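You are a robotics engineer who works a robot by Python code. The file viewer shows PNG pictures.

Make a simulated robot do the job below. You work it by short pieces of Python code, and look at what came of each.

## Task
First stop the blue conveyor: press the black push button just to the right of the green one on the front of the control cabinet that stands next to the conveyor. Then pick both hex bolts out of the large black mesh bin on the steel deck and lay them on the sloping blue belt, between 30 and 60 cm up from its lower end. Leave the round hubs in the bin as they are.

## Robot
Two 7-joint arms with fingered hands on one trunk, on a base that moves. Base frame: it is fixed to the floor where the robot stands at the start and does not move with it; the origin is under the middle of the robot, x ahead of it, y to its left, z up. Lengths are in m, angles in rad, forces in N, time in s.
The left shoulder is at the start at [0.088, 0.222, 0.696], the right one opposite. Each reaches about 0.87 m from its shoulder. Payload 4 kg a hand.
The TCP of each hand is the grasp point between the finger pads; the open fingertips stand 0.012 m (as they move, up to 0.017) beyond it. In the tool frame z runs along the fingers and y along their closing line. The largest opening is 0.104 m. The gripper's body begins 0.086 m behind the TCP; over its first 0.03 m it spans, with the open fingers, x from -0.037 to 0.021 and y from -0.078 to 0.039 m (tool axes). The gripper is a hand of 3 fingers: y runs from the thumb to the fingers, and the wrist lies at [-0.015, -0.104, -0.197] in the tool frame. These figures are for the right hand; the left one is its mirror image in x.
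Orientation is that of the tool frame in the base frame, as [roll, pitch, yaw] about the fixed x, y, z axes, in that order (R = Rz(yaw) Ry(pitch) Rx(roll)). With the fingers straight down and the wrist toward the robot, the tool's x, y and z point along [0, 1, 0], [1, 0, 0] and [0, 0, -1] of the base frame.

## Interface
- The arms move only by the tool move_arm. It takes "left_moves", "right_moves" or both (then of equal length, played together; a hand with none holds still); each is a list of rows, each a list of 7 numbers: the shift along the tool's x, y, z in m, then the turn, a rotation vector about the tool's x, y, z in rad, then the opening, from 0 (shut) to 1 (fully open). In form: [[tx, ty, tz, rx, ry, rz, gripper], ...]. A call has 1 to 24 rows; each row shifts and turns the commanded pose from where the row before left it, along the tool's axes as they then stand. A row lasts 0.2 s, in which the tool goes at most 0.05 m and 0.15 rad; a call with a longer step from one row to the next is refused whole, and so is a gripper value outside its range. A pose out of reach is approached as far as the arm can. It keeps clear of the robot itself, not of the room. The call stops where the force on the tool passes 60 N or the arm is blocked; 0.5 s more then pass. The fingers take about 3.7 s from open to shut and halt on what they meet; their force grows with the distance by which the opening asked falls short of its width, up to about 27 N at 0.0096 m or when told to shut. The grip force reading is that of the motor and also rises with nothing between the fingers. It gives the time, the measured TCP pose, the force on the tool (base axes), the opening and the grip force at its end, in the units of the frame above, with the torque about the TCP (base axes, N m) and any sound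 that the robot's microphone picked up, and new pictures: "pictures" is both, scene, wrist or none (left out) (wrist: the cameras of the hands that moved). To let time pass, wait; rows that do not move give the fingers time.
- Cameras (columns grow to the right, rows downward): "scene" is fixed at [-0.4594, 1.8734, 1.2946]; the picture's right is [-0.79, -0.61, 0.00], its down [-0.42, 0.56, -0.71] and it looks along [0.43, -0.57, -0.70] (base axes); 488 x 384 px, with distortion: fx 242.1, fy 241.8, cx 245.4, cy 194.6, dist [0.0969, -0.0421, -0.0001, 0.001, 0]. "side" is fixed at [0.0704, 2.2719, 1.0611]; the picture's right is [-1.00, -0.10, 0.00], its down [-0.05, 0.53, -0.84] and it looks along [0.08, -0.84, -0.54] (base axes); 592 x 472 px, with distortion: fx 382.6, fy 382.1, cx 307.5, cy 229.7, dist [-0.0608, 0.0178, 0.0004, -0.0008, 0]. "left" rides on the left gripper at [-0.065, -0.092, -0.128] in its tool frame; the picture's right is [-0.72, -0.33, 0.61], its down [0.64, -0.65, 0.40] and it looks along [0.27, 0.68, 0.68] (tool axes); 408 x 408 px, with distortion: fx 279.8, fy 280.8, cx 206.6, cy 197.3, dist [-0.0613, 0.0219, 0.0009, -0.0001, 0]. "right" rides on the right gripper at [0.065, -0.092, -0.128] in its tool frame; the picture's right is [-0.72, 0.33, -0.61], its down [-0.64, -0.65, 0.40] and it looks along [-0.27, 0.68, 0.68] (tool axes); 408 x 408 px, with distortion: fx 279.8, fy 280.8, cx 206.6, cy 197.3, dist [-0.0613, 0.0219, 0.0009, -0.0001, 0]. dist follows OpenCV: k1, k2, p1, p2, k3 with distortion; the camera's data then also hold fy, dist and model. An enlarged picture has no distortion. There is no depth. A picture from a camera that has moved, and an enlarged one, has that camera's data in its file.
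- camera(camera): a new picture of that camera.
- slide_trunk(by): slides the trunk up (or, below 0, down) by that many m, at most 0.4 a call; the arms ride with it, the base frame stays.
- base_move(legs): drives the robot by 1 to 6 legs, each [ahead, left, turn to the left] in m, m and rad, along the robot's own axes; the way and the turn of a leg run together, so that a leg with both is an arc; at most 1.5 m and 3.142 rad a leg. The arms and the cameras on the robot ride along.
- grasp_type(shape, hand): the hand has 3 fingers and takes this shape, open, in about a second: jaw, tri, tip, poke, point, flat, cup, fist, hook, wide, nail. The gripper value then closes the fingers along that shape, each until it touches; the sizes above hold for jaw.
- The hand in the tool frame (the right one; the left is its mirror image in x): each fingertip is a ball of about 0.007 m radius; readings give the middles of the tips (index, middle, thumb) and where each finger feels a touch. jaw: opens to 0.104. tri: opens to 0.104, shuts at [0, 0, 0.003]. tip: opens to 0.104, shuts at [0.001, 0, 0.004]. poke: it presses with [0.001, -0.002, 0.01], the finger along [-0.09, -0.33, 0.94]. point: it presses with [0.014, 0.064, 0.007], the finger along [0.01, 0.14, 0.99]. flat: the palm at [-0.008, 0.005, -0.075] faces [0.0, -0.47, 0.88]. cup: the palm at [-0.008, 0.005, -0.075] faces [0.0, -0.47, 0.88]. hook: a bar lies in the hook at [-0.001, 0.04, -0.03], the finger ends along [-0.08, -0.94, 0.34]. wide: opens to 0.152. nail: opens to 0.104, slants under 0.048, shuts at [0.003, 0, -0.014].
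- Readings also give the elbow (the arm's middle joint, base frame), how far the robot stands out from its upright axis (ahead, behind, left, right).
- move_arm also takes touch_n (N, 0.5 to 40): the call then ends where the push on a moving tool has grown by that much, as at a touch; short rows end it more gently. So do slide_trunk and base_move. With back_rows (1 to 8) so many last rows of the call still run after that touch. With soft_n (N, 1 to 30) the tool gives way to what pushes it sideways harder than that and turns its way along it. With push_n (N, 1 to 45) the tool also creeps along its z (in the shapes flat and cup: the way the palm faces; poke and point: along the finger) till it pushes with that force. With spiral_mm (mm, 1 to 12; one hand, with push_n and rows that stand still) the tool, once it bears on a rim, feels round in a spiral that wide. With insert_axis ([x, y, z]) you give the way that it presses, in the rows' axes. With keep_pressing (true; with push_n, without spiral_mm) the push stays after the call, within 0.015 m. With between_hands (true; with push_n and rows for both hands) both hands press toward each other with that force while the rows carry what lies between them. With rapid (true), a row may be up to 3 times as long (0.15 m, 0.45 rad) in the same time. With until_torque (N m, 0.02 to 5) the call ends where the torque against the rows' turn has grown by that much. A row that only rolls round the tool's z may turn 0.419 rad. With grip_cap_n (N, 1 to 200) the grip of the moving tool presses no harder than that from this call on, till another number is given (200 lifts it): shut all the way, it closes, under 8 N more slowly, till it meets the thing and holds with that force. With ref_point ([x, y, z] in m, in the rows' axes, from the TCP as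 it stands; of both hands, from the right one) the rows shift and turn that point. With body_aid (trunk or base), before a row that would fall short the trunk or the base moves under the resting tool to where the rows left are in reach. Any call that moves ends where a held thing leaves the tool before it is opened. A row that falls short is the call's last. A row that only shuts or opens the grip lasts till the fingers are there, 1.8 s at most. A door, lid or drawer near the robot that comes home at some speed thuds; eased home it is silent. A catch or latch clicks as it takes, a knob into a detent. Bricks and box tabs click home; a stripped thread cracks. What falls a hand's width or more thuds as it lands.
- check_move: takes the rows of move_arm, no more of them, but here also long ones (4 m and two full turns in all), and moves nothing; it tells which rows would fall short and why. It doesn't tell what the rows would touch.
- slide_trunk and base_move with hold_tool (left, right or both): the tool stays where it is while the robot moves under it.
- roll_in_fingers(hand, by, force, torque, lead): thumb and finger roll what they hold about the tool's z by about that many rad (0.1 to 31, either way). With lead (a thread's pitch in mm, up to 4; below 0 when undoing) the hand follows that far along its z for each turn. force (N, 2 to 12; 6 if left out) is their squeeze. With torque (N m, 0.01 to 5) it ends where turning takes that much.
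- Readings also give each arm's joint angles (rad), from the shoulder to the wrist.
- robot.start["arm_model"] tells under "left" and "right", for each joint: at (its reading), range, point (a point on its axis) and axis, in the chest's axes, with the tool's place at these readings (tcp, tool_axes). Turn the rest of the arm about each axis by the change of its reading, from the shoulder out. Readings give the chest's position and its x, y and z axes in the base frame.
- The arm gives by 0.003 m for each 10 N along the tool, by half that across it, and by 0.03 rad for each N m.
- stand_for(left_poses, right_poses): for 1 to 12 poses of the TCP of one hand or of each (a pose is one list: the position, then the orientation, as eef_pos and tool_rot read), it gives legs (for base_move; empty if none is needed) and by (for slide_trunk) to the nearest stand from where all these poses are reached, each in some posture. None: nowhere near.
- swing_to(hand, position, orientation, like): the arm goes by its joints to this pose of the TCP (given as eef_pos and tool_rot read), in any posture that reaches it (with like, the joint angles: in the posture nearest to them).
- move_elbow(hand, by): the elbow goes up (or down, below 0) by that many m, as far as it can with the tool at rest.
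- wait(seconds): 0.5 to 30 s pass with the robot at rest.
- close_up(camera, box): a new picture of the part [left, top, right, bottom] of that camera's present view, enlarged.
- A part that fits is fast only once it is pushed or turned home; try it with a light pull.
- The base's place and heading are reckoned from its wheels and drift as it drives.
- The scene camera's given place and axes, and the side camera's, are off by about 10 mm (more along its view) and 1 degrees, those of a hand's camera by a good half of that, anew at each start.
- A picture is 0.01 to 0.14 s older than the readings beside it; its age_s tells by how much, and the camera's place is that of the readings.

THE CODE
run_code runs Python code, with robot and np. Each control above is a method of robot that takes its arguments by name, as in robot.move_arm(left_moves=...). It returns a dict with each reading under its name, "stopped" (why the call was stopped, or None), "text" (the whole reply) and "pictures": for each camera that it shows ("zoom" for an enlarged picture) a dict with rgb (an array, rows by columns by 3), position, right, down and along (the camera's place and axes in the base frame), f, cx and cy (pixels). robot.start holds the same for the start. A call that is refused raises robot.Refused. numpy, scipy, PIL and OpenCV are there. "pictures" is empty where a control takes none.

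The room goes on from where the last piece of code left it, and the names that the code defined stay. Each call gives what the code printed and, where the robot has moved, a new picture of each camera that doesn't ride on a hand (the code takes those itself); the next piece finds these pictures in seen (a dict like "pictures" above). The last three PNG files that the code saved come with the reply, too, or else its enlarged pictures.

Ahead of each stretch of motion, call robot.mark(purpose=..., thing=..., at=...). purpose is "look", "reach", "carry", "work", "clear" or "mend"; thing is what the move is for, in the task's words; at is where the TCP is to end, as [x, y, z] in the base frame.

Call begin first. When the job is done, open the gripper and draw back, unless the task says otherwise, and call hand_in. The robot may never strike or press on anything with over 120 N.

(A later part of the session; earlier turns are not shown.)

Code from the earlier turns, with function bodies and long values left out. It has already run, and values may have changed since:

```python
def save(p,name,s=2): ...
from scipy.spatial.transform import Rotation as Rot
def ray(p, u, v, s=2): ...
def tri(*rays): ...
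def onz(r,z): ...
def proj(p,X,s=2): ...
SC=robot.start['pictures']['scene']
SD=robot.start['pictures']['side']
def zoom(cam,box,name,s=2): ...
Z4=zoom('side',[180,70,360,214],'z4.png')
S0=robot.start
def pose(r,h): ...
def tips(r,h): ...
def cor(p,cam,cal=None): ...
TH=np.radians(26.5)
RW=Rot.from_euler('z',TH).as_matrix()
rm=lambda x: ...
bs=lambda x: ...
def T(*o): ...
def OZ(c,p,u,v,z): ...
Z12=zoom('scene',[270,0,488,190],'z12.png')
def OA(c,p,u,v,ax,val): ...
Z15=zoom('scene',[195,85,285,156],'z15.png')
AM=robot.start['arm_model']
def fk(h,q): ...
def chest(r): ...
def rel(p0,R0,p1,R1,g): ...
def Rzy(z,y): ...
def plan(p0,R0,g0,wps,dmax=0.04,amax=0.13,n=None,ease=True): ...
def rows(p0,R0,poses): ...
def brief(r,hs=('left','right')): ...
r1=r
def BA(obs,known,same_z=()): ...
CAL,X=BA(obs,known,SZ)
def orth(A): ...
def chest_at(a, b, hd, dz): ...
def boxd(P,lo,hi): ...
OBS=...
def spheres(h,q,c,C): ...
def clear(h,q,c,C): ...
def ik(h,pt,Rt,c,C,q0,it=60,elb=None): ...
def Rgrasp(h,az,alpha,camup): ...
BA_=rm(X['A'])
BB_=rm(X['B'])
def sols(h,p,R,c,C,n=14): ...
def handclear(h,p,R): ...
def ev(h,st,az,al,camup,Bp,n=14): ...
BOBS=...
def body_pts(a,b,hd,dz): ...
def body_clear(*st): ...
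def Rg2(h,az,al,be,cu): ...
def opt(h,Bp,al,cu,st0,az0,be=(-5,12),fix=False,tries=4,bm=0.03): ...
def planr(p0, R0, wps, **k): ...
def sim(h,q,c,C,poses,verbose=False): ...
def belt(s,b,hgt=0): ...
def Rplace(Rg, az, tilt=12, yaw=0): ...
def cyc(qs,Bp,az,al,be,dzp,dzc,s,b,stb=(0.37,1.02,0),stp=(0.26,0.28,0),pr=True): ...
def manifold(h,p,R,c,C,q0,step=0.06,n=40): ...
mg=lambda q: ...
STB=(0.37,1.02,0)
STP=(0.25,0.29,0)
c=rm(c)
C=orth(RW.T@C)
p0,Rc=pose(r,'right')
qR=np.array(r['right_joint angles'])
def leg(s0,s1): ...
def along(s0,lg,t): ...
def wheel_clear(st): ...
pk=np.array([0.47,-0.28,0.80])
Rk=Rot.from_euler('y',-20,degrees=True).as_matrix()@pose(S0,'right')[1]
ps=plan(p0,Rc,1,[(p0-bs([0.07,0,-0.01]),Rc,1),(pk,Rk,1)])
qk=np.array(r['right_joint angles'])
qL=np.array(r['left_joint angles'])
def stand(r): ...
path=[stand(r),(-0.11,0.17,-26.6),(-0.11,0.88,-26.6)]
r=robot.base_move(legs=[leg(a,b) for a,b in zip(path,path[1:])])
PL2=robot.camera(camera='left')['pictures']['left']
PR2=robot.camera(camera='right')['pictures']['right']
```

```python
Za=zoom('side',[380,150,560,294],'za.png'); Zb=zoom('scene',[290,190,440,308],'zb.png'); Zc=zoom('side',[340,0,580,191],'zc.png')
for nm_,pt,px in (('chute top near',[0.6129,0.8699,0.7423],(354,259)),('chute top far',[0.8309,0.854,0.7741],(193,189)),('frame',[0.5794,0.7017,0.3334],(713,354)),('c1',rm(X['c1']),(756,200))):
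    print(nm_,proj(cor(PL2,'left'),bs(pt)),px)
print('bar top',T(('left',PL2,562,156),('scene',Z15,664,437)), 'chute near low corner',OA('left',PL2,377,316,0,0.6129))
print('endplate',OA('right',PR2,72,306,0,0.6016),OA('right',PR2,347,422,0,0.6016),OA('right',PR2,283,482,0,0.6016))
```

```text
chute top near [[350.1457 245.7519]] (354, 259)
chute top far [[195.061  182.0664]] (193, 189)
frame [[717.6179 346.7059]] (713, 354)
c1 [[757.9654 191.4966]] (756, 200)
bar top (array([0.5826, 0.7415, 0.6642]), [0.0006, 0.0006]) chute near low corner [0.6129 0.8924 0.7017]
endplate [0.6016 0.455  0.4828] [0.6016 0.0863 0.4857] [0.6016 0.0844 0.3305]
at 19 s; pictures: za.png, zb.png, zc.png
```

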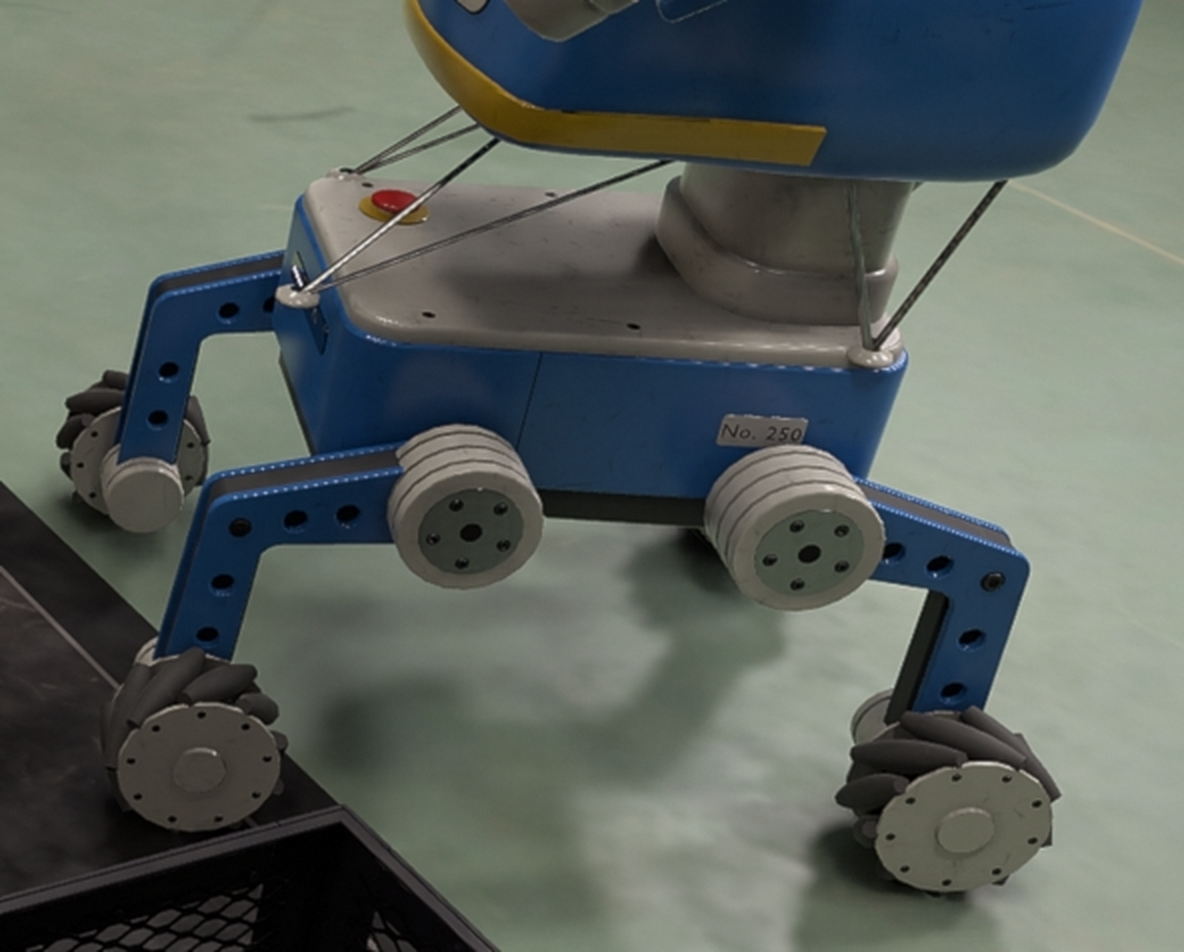

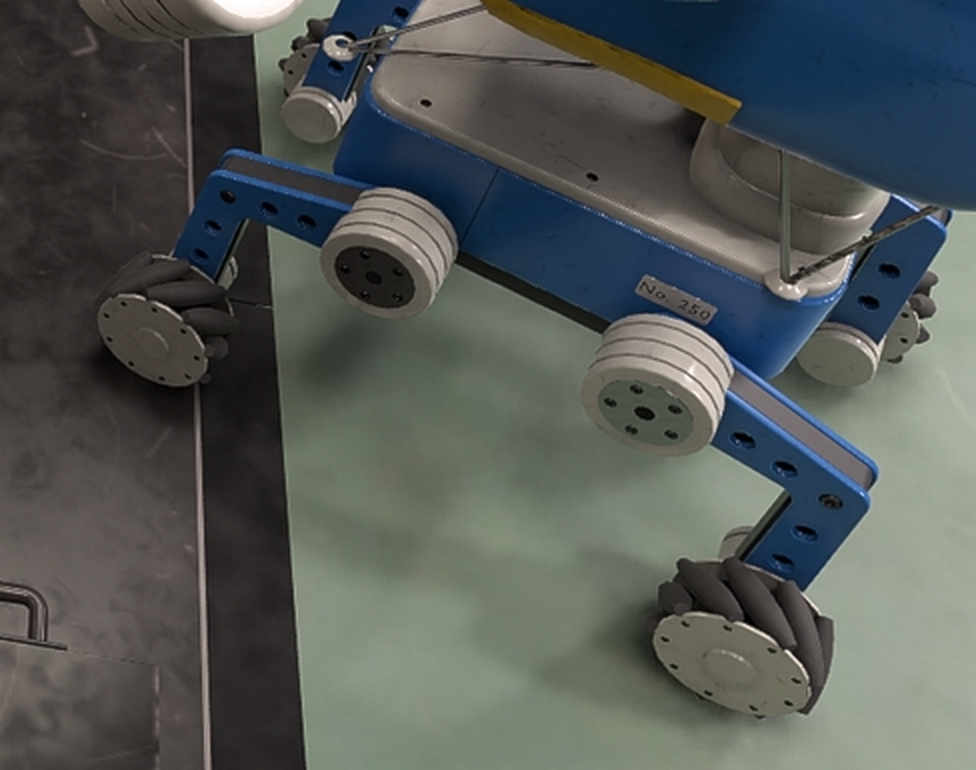

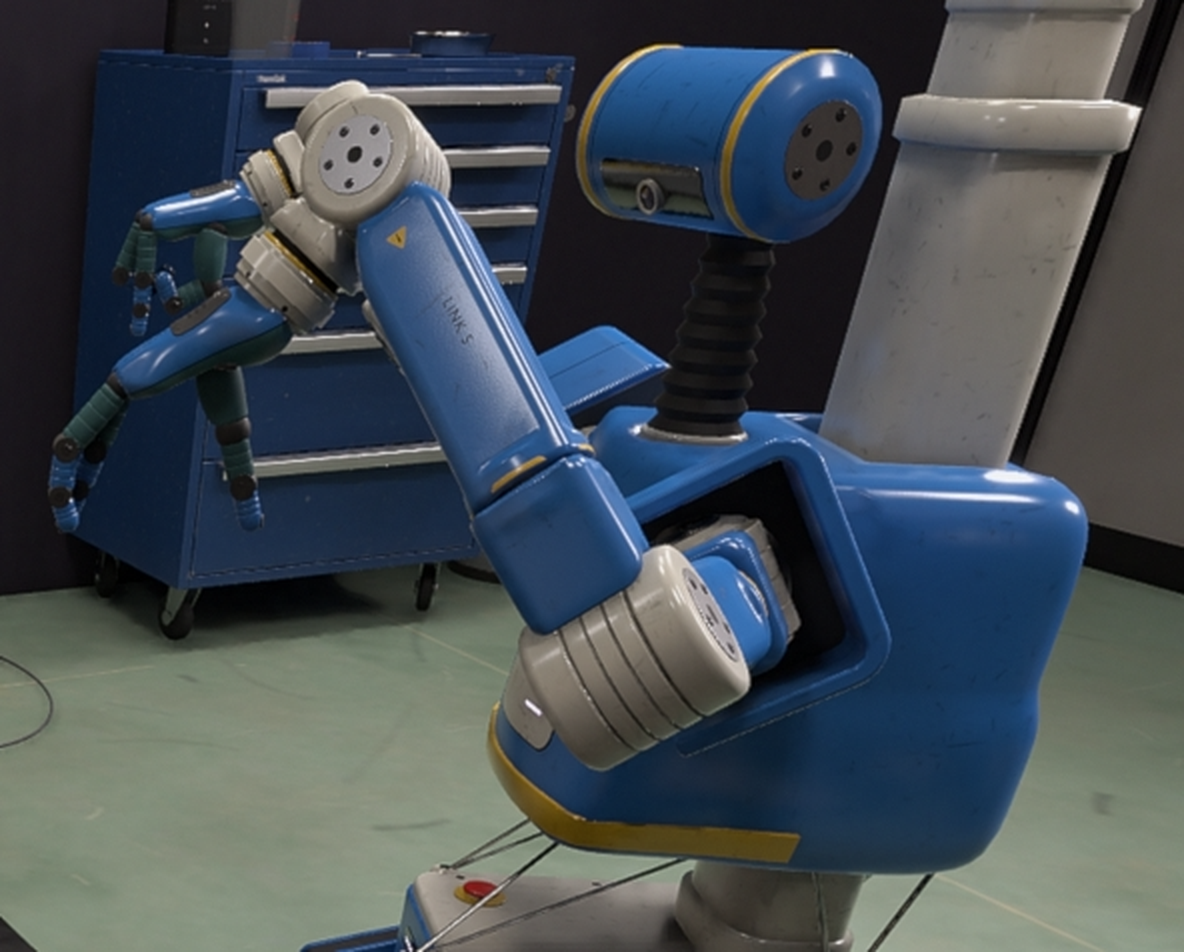

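```python
def loc(x,st): return Rot.from_euler('z',-st[2],degrees=True).apply(x-np.array([st[0],st[1],0]))
st=stand(r)
for n,a,b in (('fw',(199,771),(150,341)),('rw',(964,832),(729,668)),('hipF',(470,532),(374,277)),('hipR',(809,553),(645,413)),('strutF',(298,295),(339,46)),('strutR',(871,356),(787,288))):
    x,e=T(('side',Za,*a),('scene',Zb,*b)); print(n,loc(x,st),e)
print('cover front top',bs(T(('side',SD,655,124),('scene',Z12,290,273))[0]),'bottom',bs(T(('side',Z4,1053,163),('scene',Z12,307,381))[0]))
print(proj(cor(Zc,'side'),tips(r,'left')))
OBS['bar']=([0.58,0.42,0.33],[0.615,0.745,0.665]); OBS['chute7']=([0.61,0.803,0.66],[0.835,0.893,0.775])
for stb in ((0.34,1.035,0),(0.33,1.04,-3)):
  c,C=chest_at(*stb,0); print(stb,wheel_clear(stb))
  for Bp,az,al,be in ((BA_,-162,32,5),(BB_,-165,32,8)):
    Rg=Rg2('left',az,al,be,True); g=Bp-[0,0,0.014]
    for q in manifold('left',g,Rg,c,C,[0.4,1.1,-0.9,0.7,2.0,-1.6,-1.9])[::4]:
        if q[2]>-0.8: continue
        qu,w,el,e=sim('left',q,c,C,planr(g,Rg,[(g+[0,0,0.29],Rg)]))
        print(az,q.round(2),clear('left',q,c,C)[0],'up',qu.round(2),mg(qu),w,el.round(2),round(e,3))
```

```text
fw [0.2525 0.2275 0.0674] [0.001, 0.001]
rw [-0.2381  0.2257  0.0559] [0.0001, 0.0001]
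hipF [0.1064 0.1948 0.2438] [0.0001, 0.0001]
hipR [-0.0998  0.1947  0.2422] [0.0001, 0.0001]
strutF [0.2105 0.0736 0.3438] [0.0008, 0.0008]
strutR [-0.1389  0.1112  0.3381] [0.001, 0.001]
cover front top [0.1651 0.2503 0.7584] bottom [0.0955 0.27   0.6133]
[[ 78.7692 518.8215]
 [ 76.4947 526.1658]
 [261.4853 524.7624]]
(0.34, 1.035, 0) (0.045, 'handle')
-162 [ 0.44  1.39 -1.16  1.12  2.37 -1.41 -1.64] (0.053, 'near', 'fore') up [ 0.6   1.96 -0.98  1.54  2.59 -1.71 -1.38] 0.27 (0.061, 'far', 'wrist') [0.43 1.56 0.79] 0.0
-162 [ 0.65  1.41 -1.53  1.12  2.56 -1.34 -1.73] (0.059, 'far', 'wrist') up [ 0.98  1.96 -1.34  1.55  2.56 -1.72 -1.37] 0.29 (0.059, 'far', 'wrist') [0.43 1.57 0.79] 0.0
-162 [ 0.87  1.4  -1.89  1.12  2.75 -1.28 -1.83] (0.057, 'far', 'wrist') up [ 1.37  1.96 -1.72  1.55  2.53 -1.72 -1.36] 0.28 (0.057, 'far', 'wrist') [0.43 1.57 0.79] 0.0
-165 [ 0.43  1.28 -1.04  0.81  2.19 -1.61 -1.8 ] (0.046, 'near', 'fore') up [ 0.51  1.87 -0.87  1.29  2.44 -1.9  -1.53] 0.11 (0.055, 'near', 'fore') [0.45 1.57 0.77] 0.0
-165 [ 0.59  1.32 -1.41  0.81  2.42 -1.54 -1.87] (0.057, 'far', 'wrist') up [ 0.88  1.89 -1.26  1.3   2.44 -1.88 -1.55] 0.12 (0.057, 'far', 'wrist') [0.45 1.57 0.78] 0.0
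-165 [ 0.77  1.32 -1.78  0.81  2.65 -1.48 -1.96] (0.055, 'far', 'wrist') up [ 1.25  1.89 -1.65  1.3   2.43 -1.87 -1.56] 0.13 (0.056, 'far', 'wrist') [0.45 1.57 0.78] 0.0
(0.33, 1.04, -3) (0.049, 'handle')
-162 [ 0.38  1.42 -1.14  1.13  2.42 -1.39 -1.66] (0.058, 'near', 'fore') up [ 0.5   2.02 -0.96  1.54  2.65 -1.68 -1.43] 0.21 (0.06, 'far', 'wrist') [0.44 1.56 0.81] 0.0
-162 [ 0.6   1.45 -1.5   1.13  2.6  -1.32 -1.75] (0.058, 'far', 'wrist') up [ 0.89  2.01 -1.31  1.55  2.59 -1.7  -1.4 ] 0.27 (0.059, 'far', 'wrist') [0.44 1.56 0.8 ] 0.0
-162 [ 0.82  1.43 -1.87  1.13  2.78 -1.28 -1.85] (0.057, 'far', 'wrist') up [ 1.29  2.01 -1.67  1.55  2.54 -1.71 -1.37] 0.29 (0.057, 'far', 'wrist') [0.43 1.57 0.79] 0.0
-165 [ 0.33  1.3  -0.92  0.81  2.18 -1.62 -1.79] (0.045, 'near', 'fore') up [ 0.29  1.94 -0.75  1.29  2.51 -1.86 -1.58] 0.15 (0.054, 'near', 'fore') [0.46 1.57 0.79] 0.0
-165 [ 0.49  1.35 -1.3   0.82  2.41 -1.54 -1.86] (0.057, 'far', 'wrist') up [ 0.69  1.94 -1.13  1.3   2.49 -1.86 -1.58] 0.15 (0.057, 'far', 'wrist') [0.46 1.57 0.79] 0.0
-165 [ 0.67  1.36 -1.67  0.82  2.63 -1.48 -1.94] (0.056, 'far', 'wrist') up [ 1.07  1.94 -1.51  1.31  2.46 -1.86 -1.57] 0.15 (0.056, 'far', 'wrist') [0.45 1.57 0.79] 0.0
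at 19 s; pictures: none, as the robot has not moved
```

```python
STB=(0.34,1.033,0)
r=robot.base_move(legs=[leg(stand(r),STB)]); brief(r); print(stand(r),r['stands out'])
PL3=robot.camera(camera='left')['pictures']['left']; save(PL3,'l.png'); r3=r
def zoomat(cam,pt,half,name,ref=None):
    p=ref or {'scene':SC,'side':SD}.get(cam) or robot.camera(camera=cam)['pictures'][cam]
    H,W=p['rgb'].shape[:2]; u,v=proj(cor(p,cam),pt,1)[0]; hw=half; hh=half*H/W
    u=np.clip(u,hw,W-hw); v=np.clip(v,hh,H-hh)
    return zoom(cam,[int(u-hw),int(v-hh),int(u+hw),int(v+hh)],name)
Zd=zoomat('side',np.array(r['left_eef_pos']),60,'zd.png'); Ze=zoomat('scene',np.array(r['left_eef_pos']),50,'ze.png')
print(proj(cor(Zd,'side'),tips(r,'left')),proj(cor(Ze,'scene'),tips(r,'left')))
```

```text
t 21.6 stopped None base [-0.158, 1.0809, 0.454] trunk [-0.099, 0.841]
left room [0.8221 1.3519 0.7739] F [-0.6, 0.5, -0.4] w 0.1036 0.0 elbow [0.5774 1.5414 0.7344] q [1.075, 1.412, -0.164, 1.93, 1.48, -1.864, 0.688]
right room [0.8078 0.7567 0.8031] F [0.0, -0.1, 0.4] w 0.0001 0.0 elbow [0.495  0.5141 0.7841] q [1.11, 1.686, -0.26, 2.203, 1.459, -1.454, 0.913]
(np.float64(0.34089558705727235), np.float64(1.0378338059269787), np.float64(-0.48771610106062374)) [0.553, 0.336, 0.583, 0.59]
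[[314.0353 524.0086]
 [332.4989 561.4428]
 [877.0118 453.2756]] [[338.2685 368.1832]
 [308.386  401.9961]
 [655.6088 420.0156]]
at 22 s; pictures: scene, side, l.png, zd.png, ze.png
```

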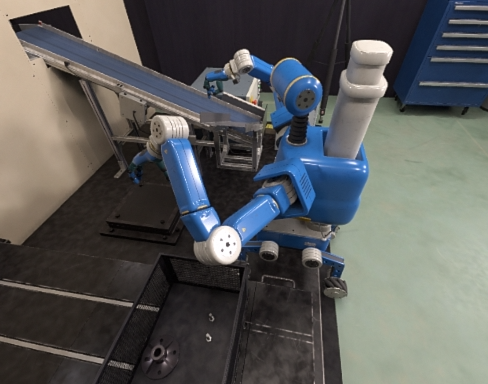

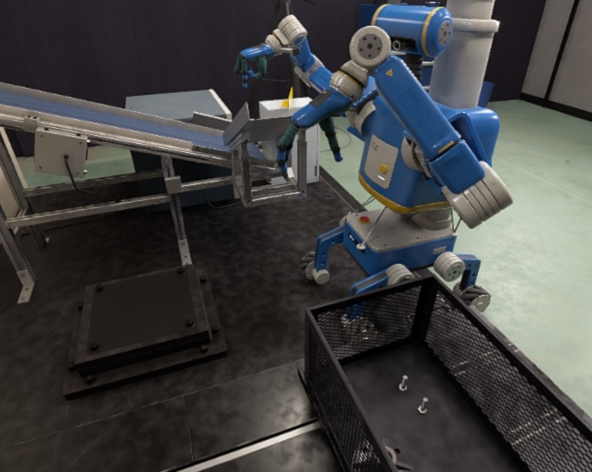

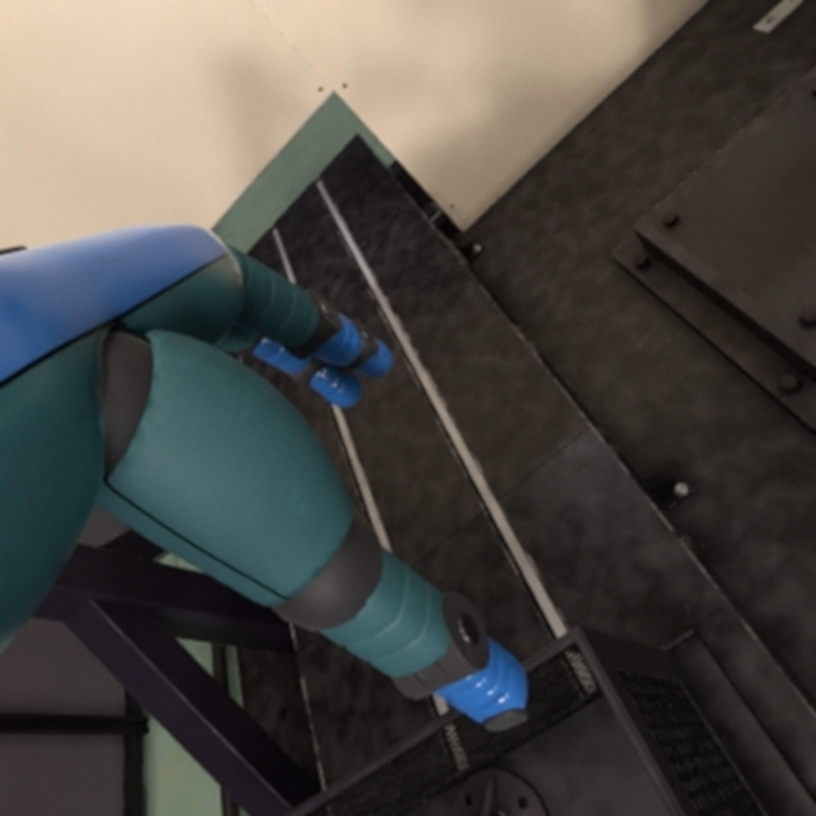

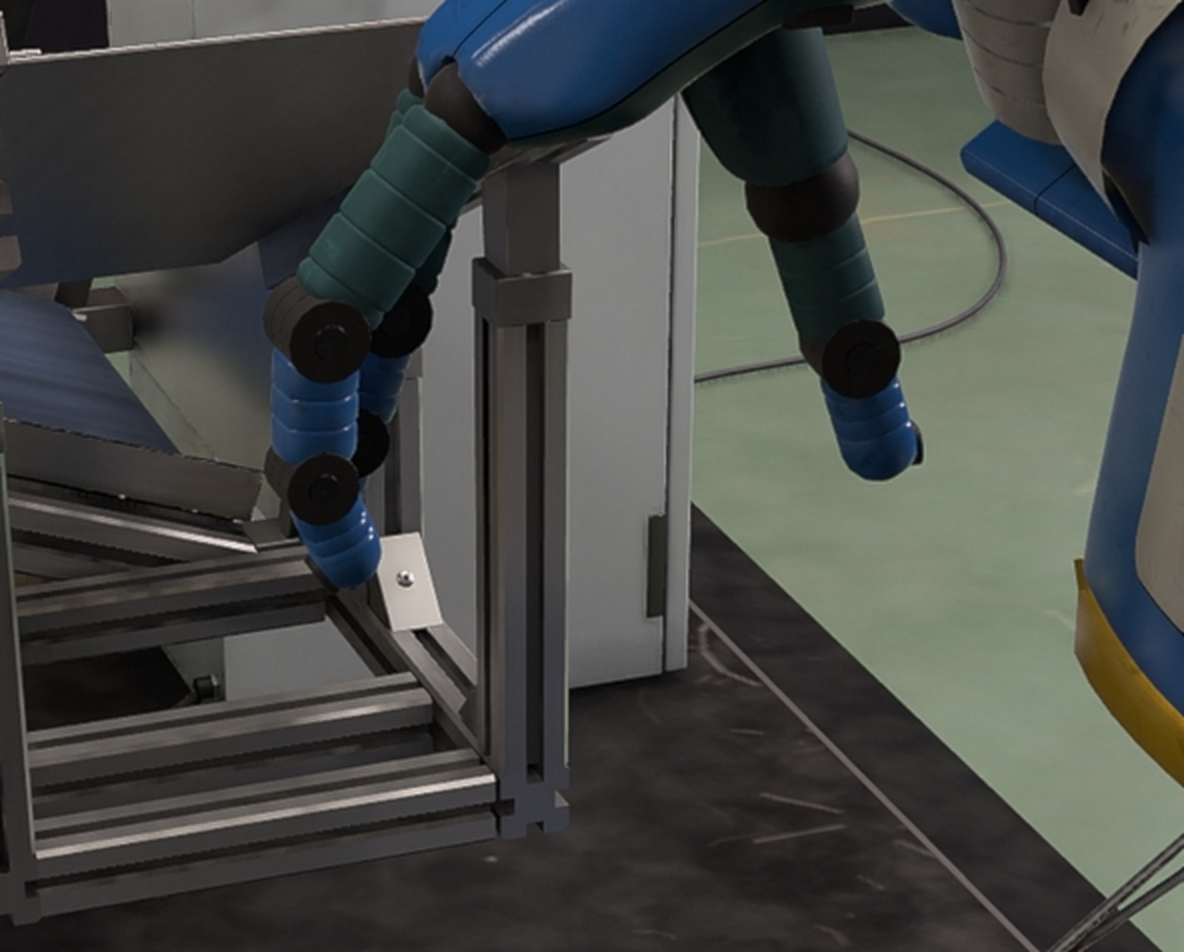

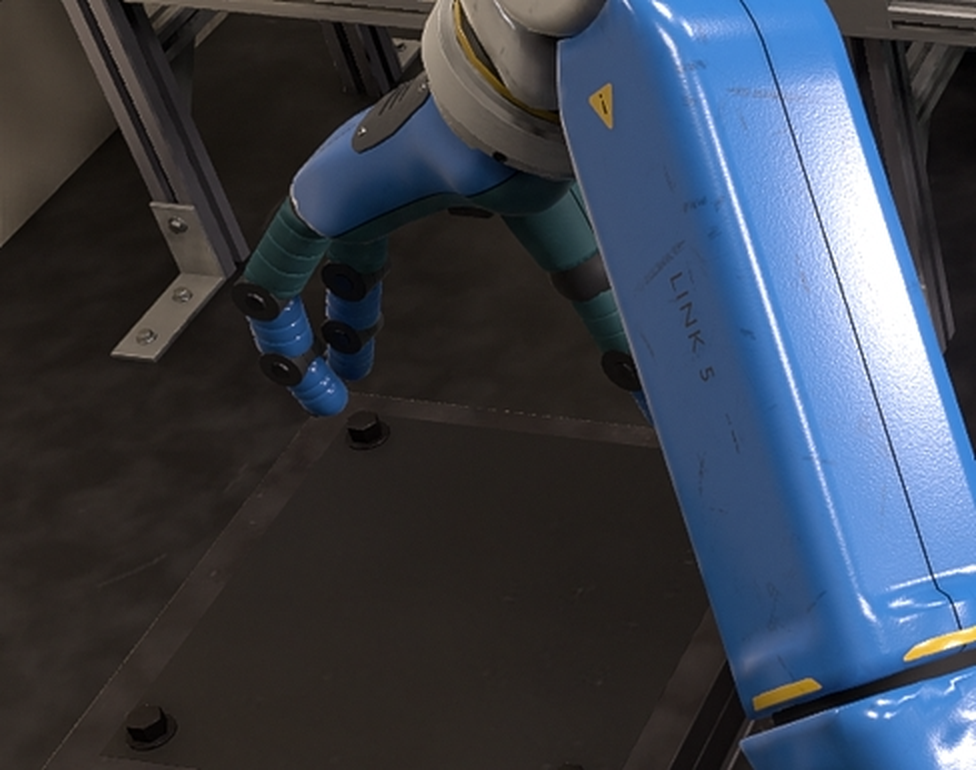

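```python
x,e=T(('side',Zd,348,555),('scene',Ze,325,394)); DR=rm(tips(r,'left')[1])-x; print('odo - true',DR,e)
print('bin corner by hand cam',OZ('left',PL3,572,640,0.4564),rm(X['binFL']))
for px in ((315,795),(290,630),(90,590),(160,548)):
    print(px,OZ('left',PL3,*px,0.17),OA('left',PL3,*px,1,1.8))
def chestT(r): c,C=chest(r); return rm(c)-DR*[1,1,0],orth(RW.T@C)
# make the model agree with the readings
def fixmodel(r,h='left'):
    c,C=chest(r);C=orth(C);p,R,_,_=fk(h,r[h+'_joint angles']);pm,Rm=pose(r,h)
    dp=(C@R).T@(pm-c-C@p); dR=(C@R).T@Rm; A=np.array(AM[h]['tool_axes']).T
    print('model offset',dp,Rot.from_matrix(dR).as_rotvec())
fixmodel(r);fixmodel(r1,'right');fixmodel(r,'right')
c,C=chestT(r); qL=np.array(r['left_joint angles'])
azA=-160; RgA=Rg2('left',azA,32,4,True); gA=BA_-[0,0,0.014]
qg=min(manifold('left',gA,RgA,c,C,[0.4,1.1,-0.9,0.7,2.0,-1.6,-1.9]),key=lambda q:abs(q[2]+1.4))
qpre,w,el,e=sim('left',qg,c,C,planr(gA,RgA,[(gA+[0.01,0.0,0.28],RgA)])); print(qg,qpre,w,e)
def jsim(q0,q1,c,C,n=11):
    for t in np.linspace(0,1,n):
        q=q0+(q1-q0)*t; p,R,pts,_=fk('left',q); print((c+C@p).round(3),(c+C@pts[5]).round(3),clear('left',q,c,C)[0])
jsim(qL,qpre,c,C)
for pt in ([0.72,1.8,0.4],[0.72,1.8,0.55],[0.72,1.8,0.72]): print(pt,proj(cor(SD,'side'),bs(pt),1),proj(cor(SC,'scene'),bs(pt),1))
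```

```text
odo - true [0.004  0.004  0.0002] [0.0007, 0.0007]
bin corner by hand cam [0.8554 1.4307 0.4564] [0.8483 1.4262 0.4564]
(315, 795) [0.9566 2.0091 0.17  ] [0.8888 1.8    0.3804]
(290, 630) [1.2234 1.9936 0.17  ] [1.0862 1.8    0.3691]
(90, 590) [1.7607 2.7351 0.17  ] [1.0904 1.8    0.6393]
(160, 548) [1.6729 2.3886 0.17  ] [1.1652 1.8    0.5583]
model offset [-0.0018 -0.0076 -0.0112] [-0.0113  0.0043  0.0014]
model offset [ 0.0103  0.0008 -0.0091] [-0.0027  0.0126 -0.0023]
model offset [-0.0034 -0.0055 -0.0108] [-0.011   0.003   0.0003]
[ 0.5636  1.4082 -1.4197  1.0855  2.557  -1.3636 -1.7177] [ 0.8438  1.9245 -1.2481  1.4879  2.5889 -1.6995 -1.3712] (0.064, 'end', 'knuck') 1.7123018917671454e-05
[0.826 1.35  0.763] [0.723 1.366 0.961] (0.204, 'near', 'upper')
[0.816 1.366 0.724] [0.751 1.379 0.937] (0.205, 'near', 'upper')
[0.804 1.384 0.689] [0.776 1.397 0.911] (0.205, 'near', 'elbow')
[0.788 1.403 0.659] [0.795 1.42  0.882] (0.204, 'near', 'elbow')
[0.771 1.423 0.631] [0.808 1.447 0.851] (0.183, 'end', 'knuck')
[0.752 1.443 0.607] [0.814 1.478 0.819] (0.155, 'end', 'knuck')
[0.732 1.462 0.586] [0.813 1.513 0.788] (0.134, 'end', 'knuck')
[0.711 1.481 0.567] [0.804 1.55  0.758] (0.119, 'end', 'knuck')
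[0.69 1.5  0.55] [0.787 1.589 0.731] (0.111, 'end', 'knuck')
[0.669 1.519 0.535] [0.763 1.627 0.707] (0.111, 'end', 'knuck')
[0.648 1.539 0.523] [0.731 1.665 0.688] (0.119, 'end', 'knuck')
[0.72, 1.8, 0.4] [[461.7041 461.8795]] [[149.3583 387.8469]]
[0.72, 1.8, 0.55] [[485.9249 410.6256]] [[132.0281 376.0804]]
[0.72, 1.8, 0.72] [[523.3448 329.1604]] [[103.3938 356.8995]]
at 22 s; pictures: none, as the robot has not moved
```

```python
def O(p): return bs(np.array(p)+DR*[1,1,0])   # true room -> odometry base frame
def eul(Rr): return [float(v) for v in Rot.from_matrix(RW@Rr).as_euler('xyz')]
robot.mark(purpose='reach',thing='first hex bolt in the mesh bin',at=[float(v) for v in O(gA)])
r=robot.swing_to(hand='left',position=[float(v) for v in O(gA+[0.01,0,0.28])],orientation=eul(RgA),like=[float(v) for v in qpre]); brief(r)
PL4=robot.camera(camera='left')['pictures']['left']; save(PL4,'l.png'); r4=r
print(proj(cor(PL4,'left'),[O(BA_),O(BB_)]))
c,C=chestT(r); qL=np.array(r['left_joint angles']); p0,Rc=pose(r,'left')
print(sim('left',qL,c,C,planr(rm(p0)-DR,RW.T@Rc,[(gA,RgA)])))
```

```text
t 25.1 stopped None base [-0.158, 1.0808, 0.454] trunk [-0.099, 0.841]
left room [0.6517 1.5417 0.5235] F [-0.2, 0.5, -0.8] w 0.1036 0.1 elbow [0.4573 1.5696 0.7765] q [0.749, 1.89, -1.155, 1.457, 2.581, -1.707, -1.367]
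right room [0.8076 0.757  0.8033] F [-0.3, 0.8, 0.8] w 0.0001 0.1 elbow [0.4957 0.5147 0.7847] q [1.112, 1.682, -0.26, 2.201, 1.457, -1.456, 0.911]
[[468.2857 693.9304]
 [495.8694 820.3829]]
(array([ 0.5147,  1.4047, -1.3343,  1.0869,  2.5131, -1.3782, -1.6944]), (0.06, 'near', 'fore'), array([0.511 , 1.56  , 0.6273]), np.float64(0.00019519388520832426))
at 25 s; pictures: scene, side, l.png
```

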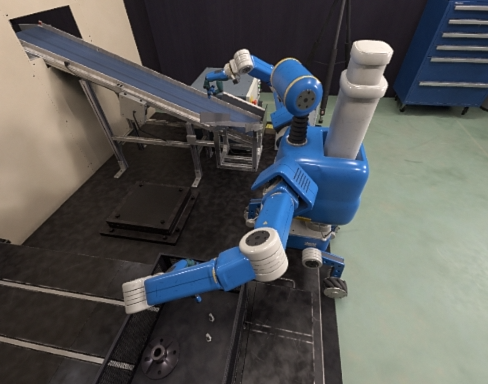

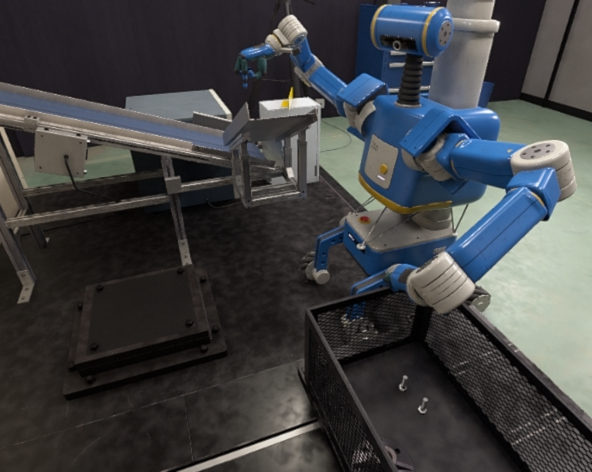

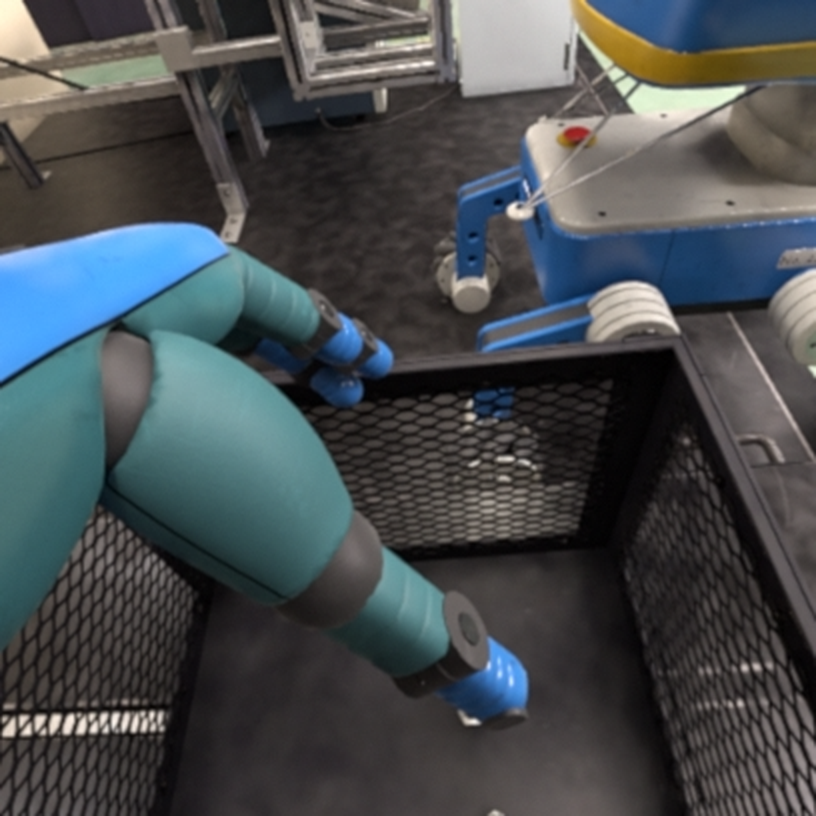

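```python
ps=plan(p0,Rc,1,[(O(gA+[0,0,0.045]),RW@RgA,0.32)],n=12)
r=robot.move_arm(left_moves=rows(p0,Rc,ps),pictures='wrist'); brief(r,['left']); print(r['left_fingertips']); r5=r
PL5=r['pictures']['left']
Zf=zoomat('side',bs(BA_+[0,0,0.01]),50,'zf.png'); Zg=zoomat('scene',bs(BA_),41,'zg.png'); Zh=zoomat('left',O(BA_),80,'zh.png',PL5)
print(proj(cor(Zh,'left'),[O(BA_)]),proj(cor(Zh,'left'),tips(r,'left')))
print(proj(cor(Zf,'side'),tips(r,'left')-bs(DR)),proj(cor(Zg,'scene'),tips(r,'left')-bs(DR)))
```

```text
t 28.0 stopped None base [-0.158, 1.0809, 0.454] trunk [-0.099, 0.841]
left room [0.643  1.5449 0.2879] F [0.1, 0.4, 0.1] w 0.0522 0.0 elbow [0.5173 1.5666 0.6613] q [0.621, 1.489, -1.449, 1.164, 2.571, -1.391, -1.681]
[[-0.006, 0.0538, 0.0036], [0.0108, 0.0226, 0.0037], [0.0002, -0.0243, 0.0029]]
[[410.7203 403.8371]] [[307.5668   2.1594]
 [284.5966 226.5069]
 [460.8758 479.1555]]
[[434.358  251.7017]
 [501.2054 403.3202]
 [711.0904 502.601 ]] [[496.3018 207.273 ]
 [458.5888 315.1022]
 [483.863  446.5907]]
at 29 s; pictures: scene, side, zf.png, zg.png, zh.png
```

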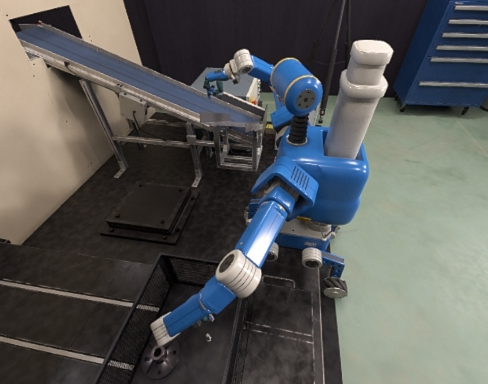

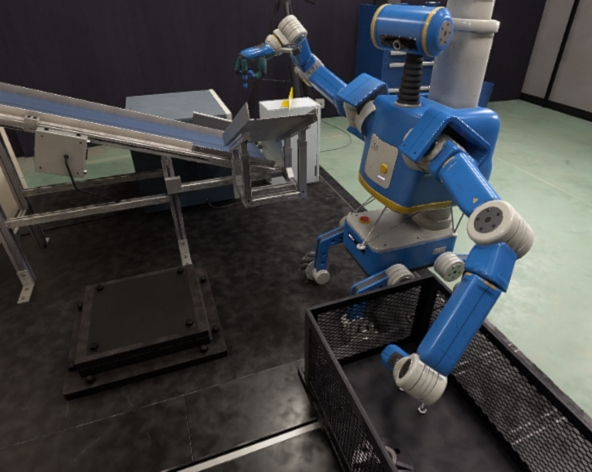

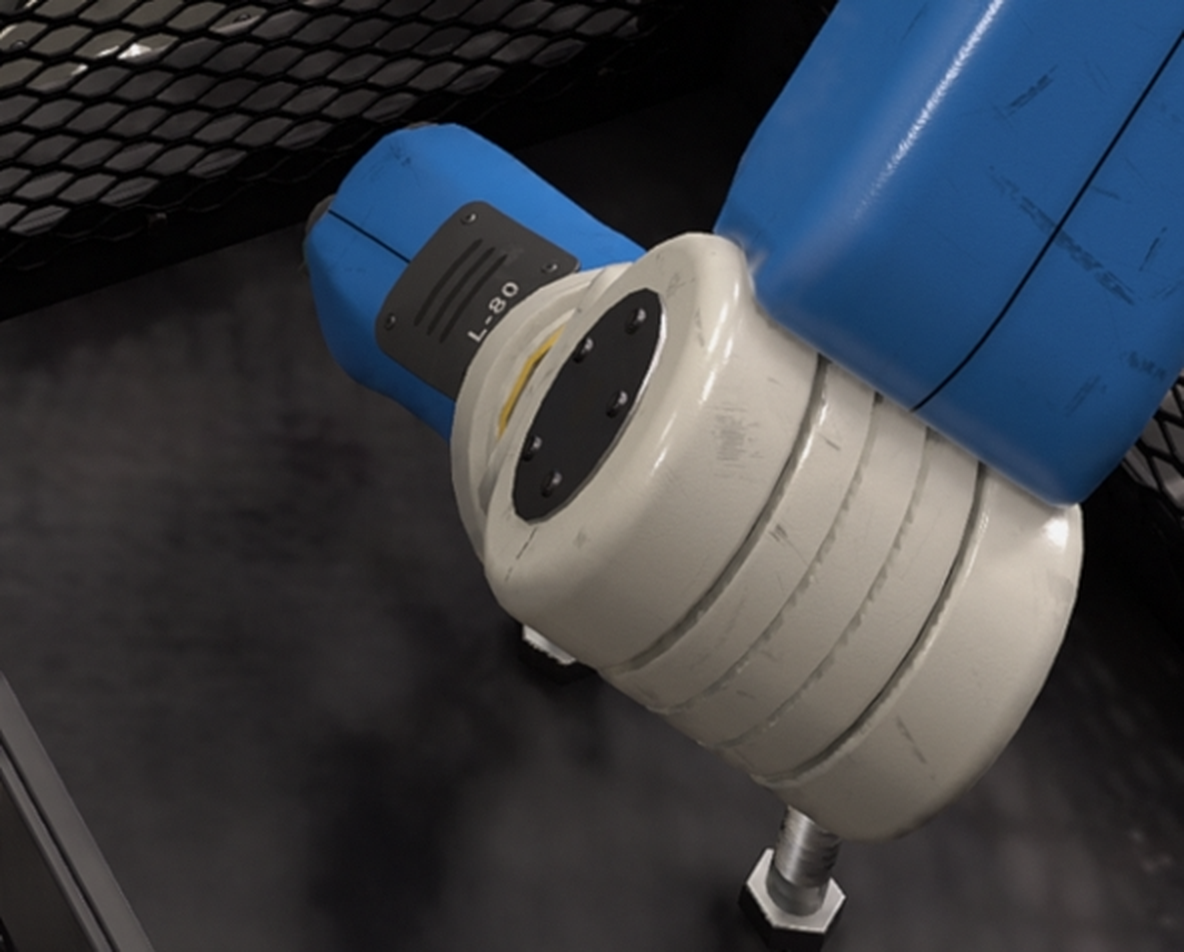

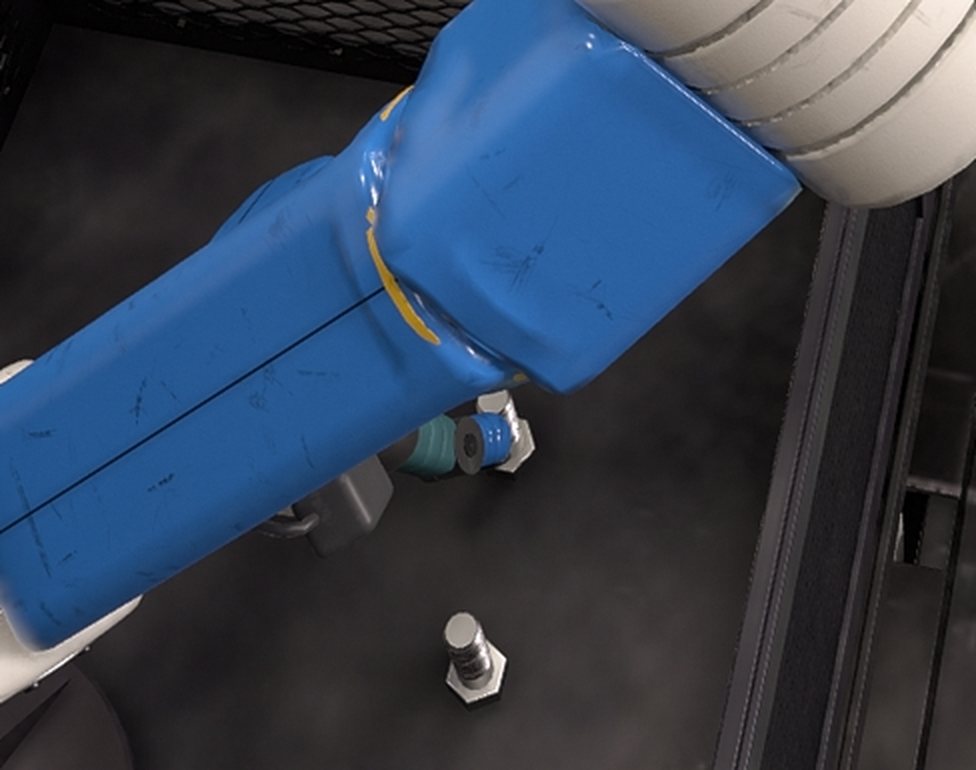

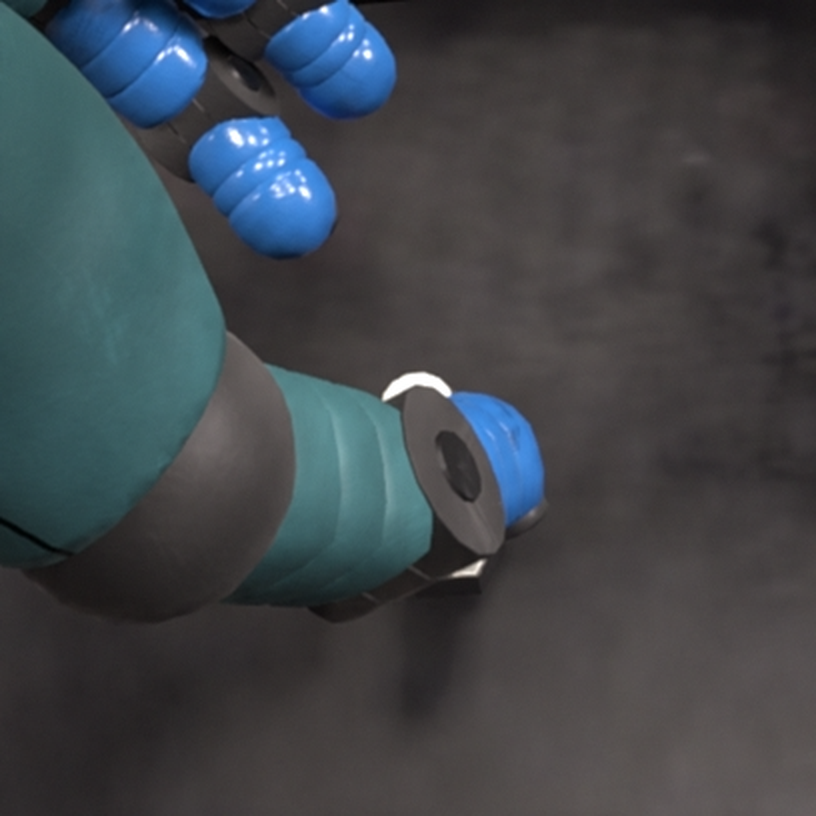

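```python
Zh=zoomat('left',O(BA_),60,'zh.png',PL5)
print(proj(cor(Zh,'left'),[O(BA_),O(BA_-[0,0,0.041])]))
ang=np.linspace(0,2*np.pi,9)[:-1]
print(proj(cor(Zh,'left'),[O(BA_+0.0052*np.array([np.cos(a),np.sin(a),0])) for a in ang]))
Zg=zoomat('scene',bs(BA_),41,'zg.png')
```

```text
[[411.0801 404.9931]
 [447.4431 562.8911]]
[[361.0529 408.8975]
 [376.451  440.9239]
 [412.8028 452.1594]
 [448.2275 435.41  ]
 [461.2923 401.0743]
 [444.9459 369.8543]
 [409.417  359.4588]
 [374.9406 375.4015]]
at 29 s; pictures: zh.png, zg.png
```

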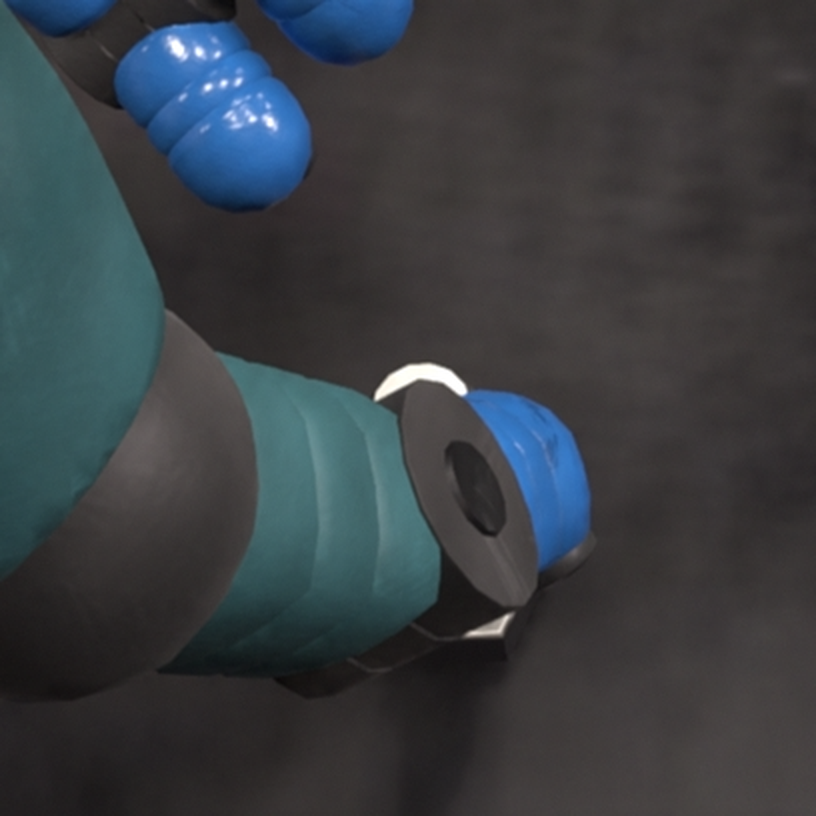

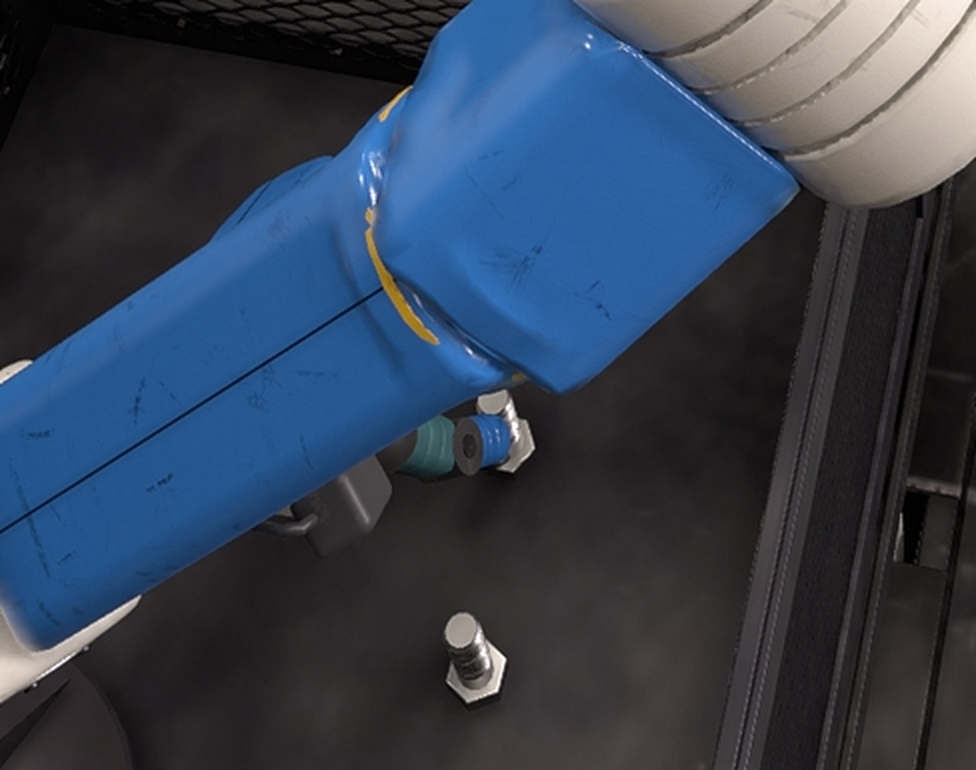

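```python
p0,Rc=pose(r,'left')
for y in (0.023,0.03,0.04,0.045,0.054): print(y,proj(cor(Zh,'left'),p0+Rc@np.array([-0.006,y,0.0036])))
print(proj(cor(Zh,'left'),tips(r,'left')))
print(r['text'])
save(PL5,'l0.png'); save(robot.camera(camera='left')['pictures']['left'],'l1.png')
```

```text
0.023 [[359.4666  61.2287]]
0.03 [[338.0791  13.1316]]
0.04 [[309.3329 -51.514 ]]
0.045 [[295.6971 -82.1786]]
0.054 [[ 272.2929 -134.811 ]]
[[ 272.7978 -133.6755]
 [ 241.933   167.1189]
 [ 478.3019  505.8114]]
t: 28.0
left_eef_pos: [-0.1139, 1.6695, 0.2879]
left_tool_rot: [-3.074, 0.559, 0.809]
left_force: [0.1, 0.4, 0.1]
left_moment: [-0.03, -0.01, -0.03]
left_grip_width: 0.0522
left_gripper_force: 0.0
left_shape: jaw
left_fingertips: [[-0.006, 0.0538, 0.0036], [0.0108, 0.0226, 0.0037], [0.0002, -0.0243, 0.0029]]
left_joint angles: [0.621, 1.489, -1.449, 1.164, 2.571, -1.391, -1.681]
left_elbow: [-0.236, 1.6328, 0.6613]
right_eef_pos: [0.3849, 1.0378, 0.8035]
right_tool_rot: [2.789, 0.001, 2.023]
right_force: [0.1, 0.8, 0.0]
right_moment: [-0.01, 0.04, 0.02]
right_grip_width: 0.0001
right_gripper_force: 0.1
right_shape: poke
right_fingertips: [[0.0024, -0.0011, 0.0034], [-0.0085, -0.0033, -0.0475], [0.0059, -0.0031, -0.0409]]
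right_joint angles: [1.107, 1.686, -0.258, 2.204, 1.457, -1.452, 0.913]
right_elbow: [0.2162, 0.6786, 0.7862]
left joints allow a turn about the tool's z of: [1.571, -1.222]
trunk travel left (down, up): [-0.099, 0.841]
robot x, y, heading: [-0.158, 1.0809, 0.454]
stands out: [0.502, 0.336, 0.701, 0.59]
chest position: [-0.1663, 1.076, 0.6897]
chest axes: [[0.8995, 0.4368, 0.0121], [-0.4368, 0.8995, -0.0007], [-0.0112, -0.0046, 0.9999]]
at 29 s; pictures: l0.png, l1.png
```

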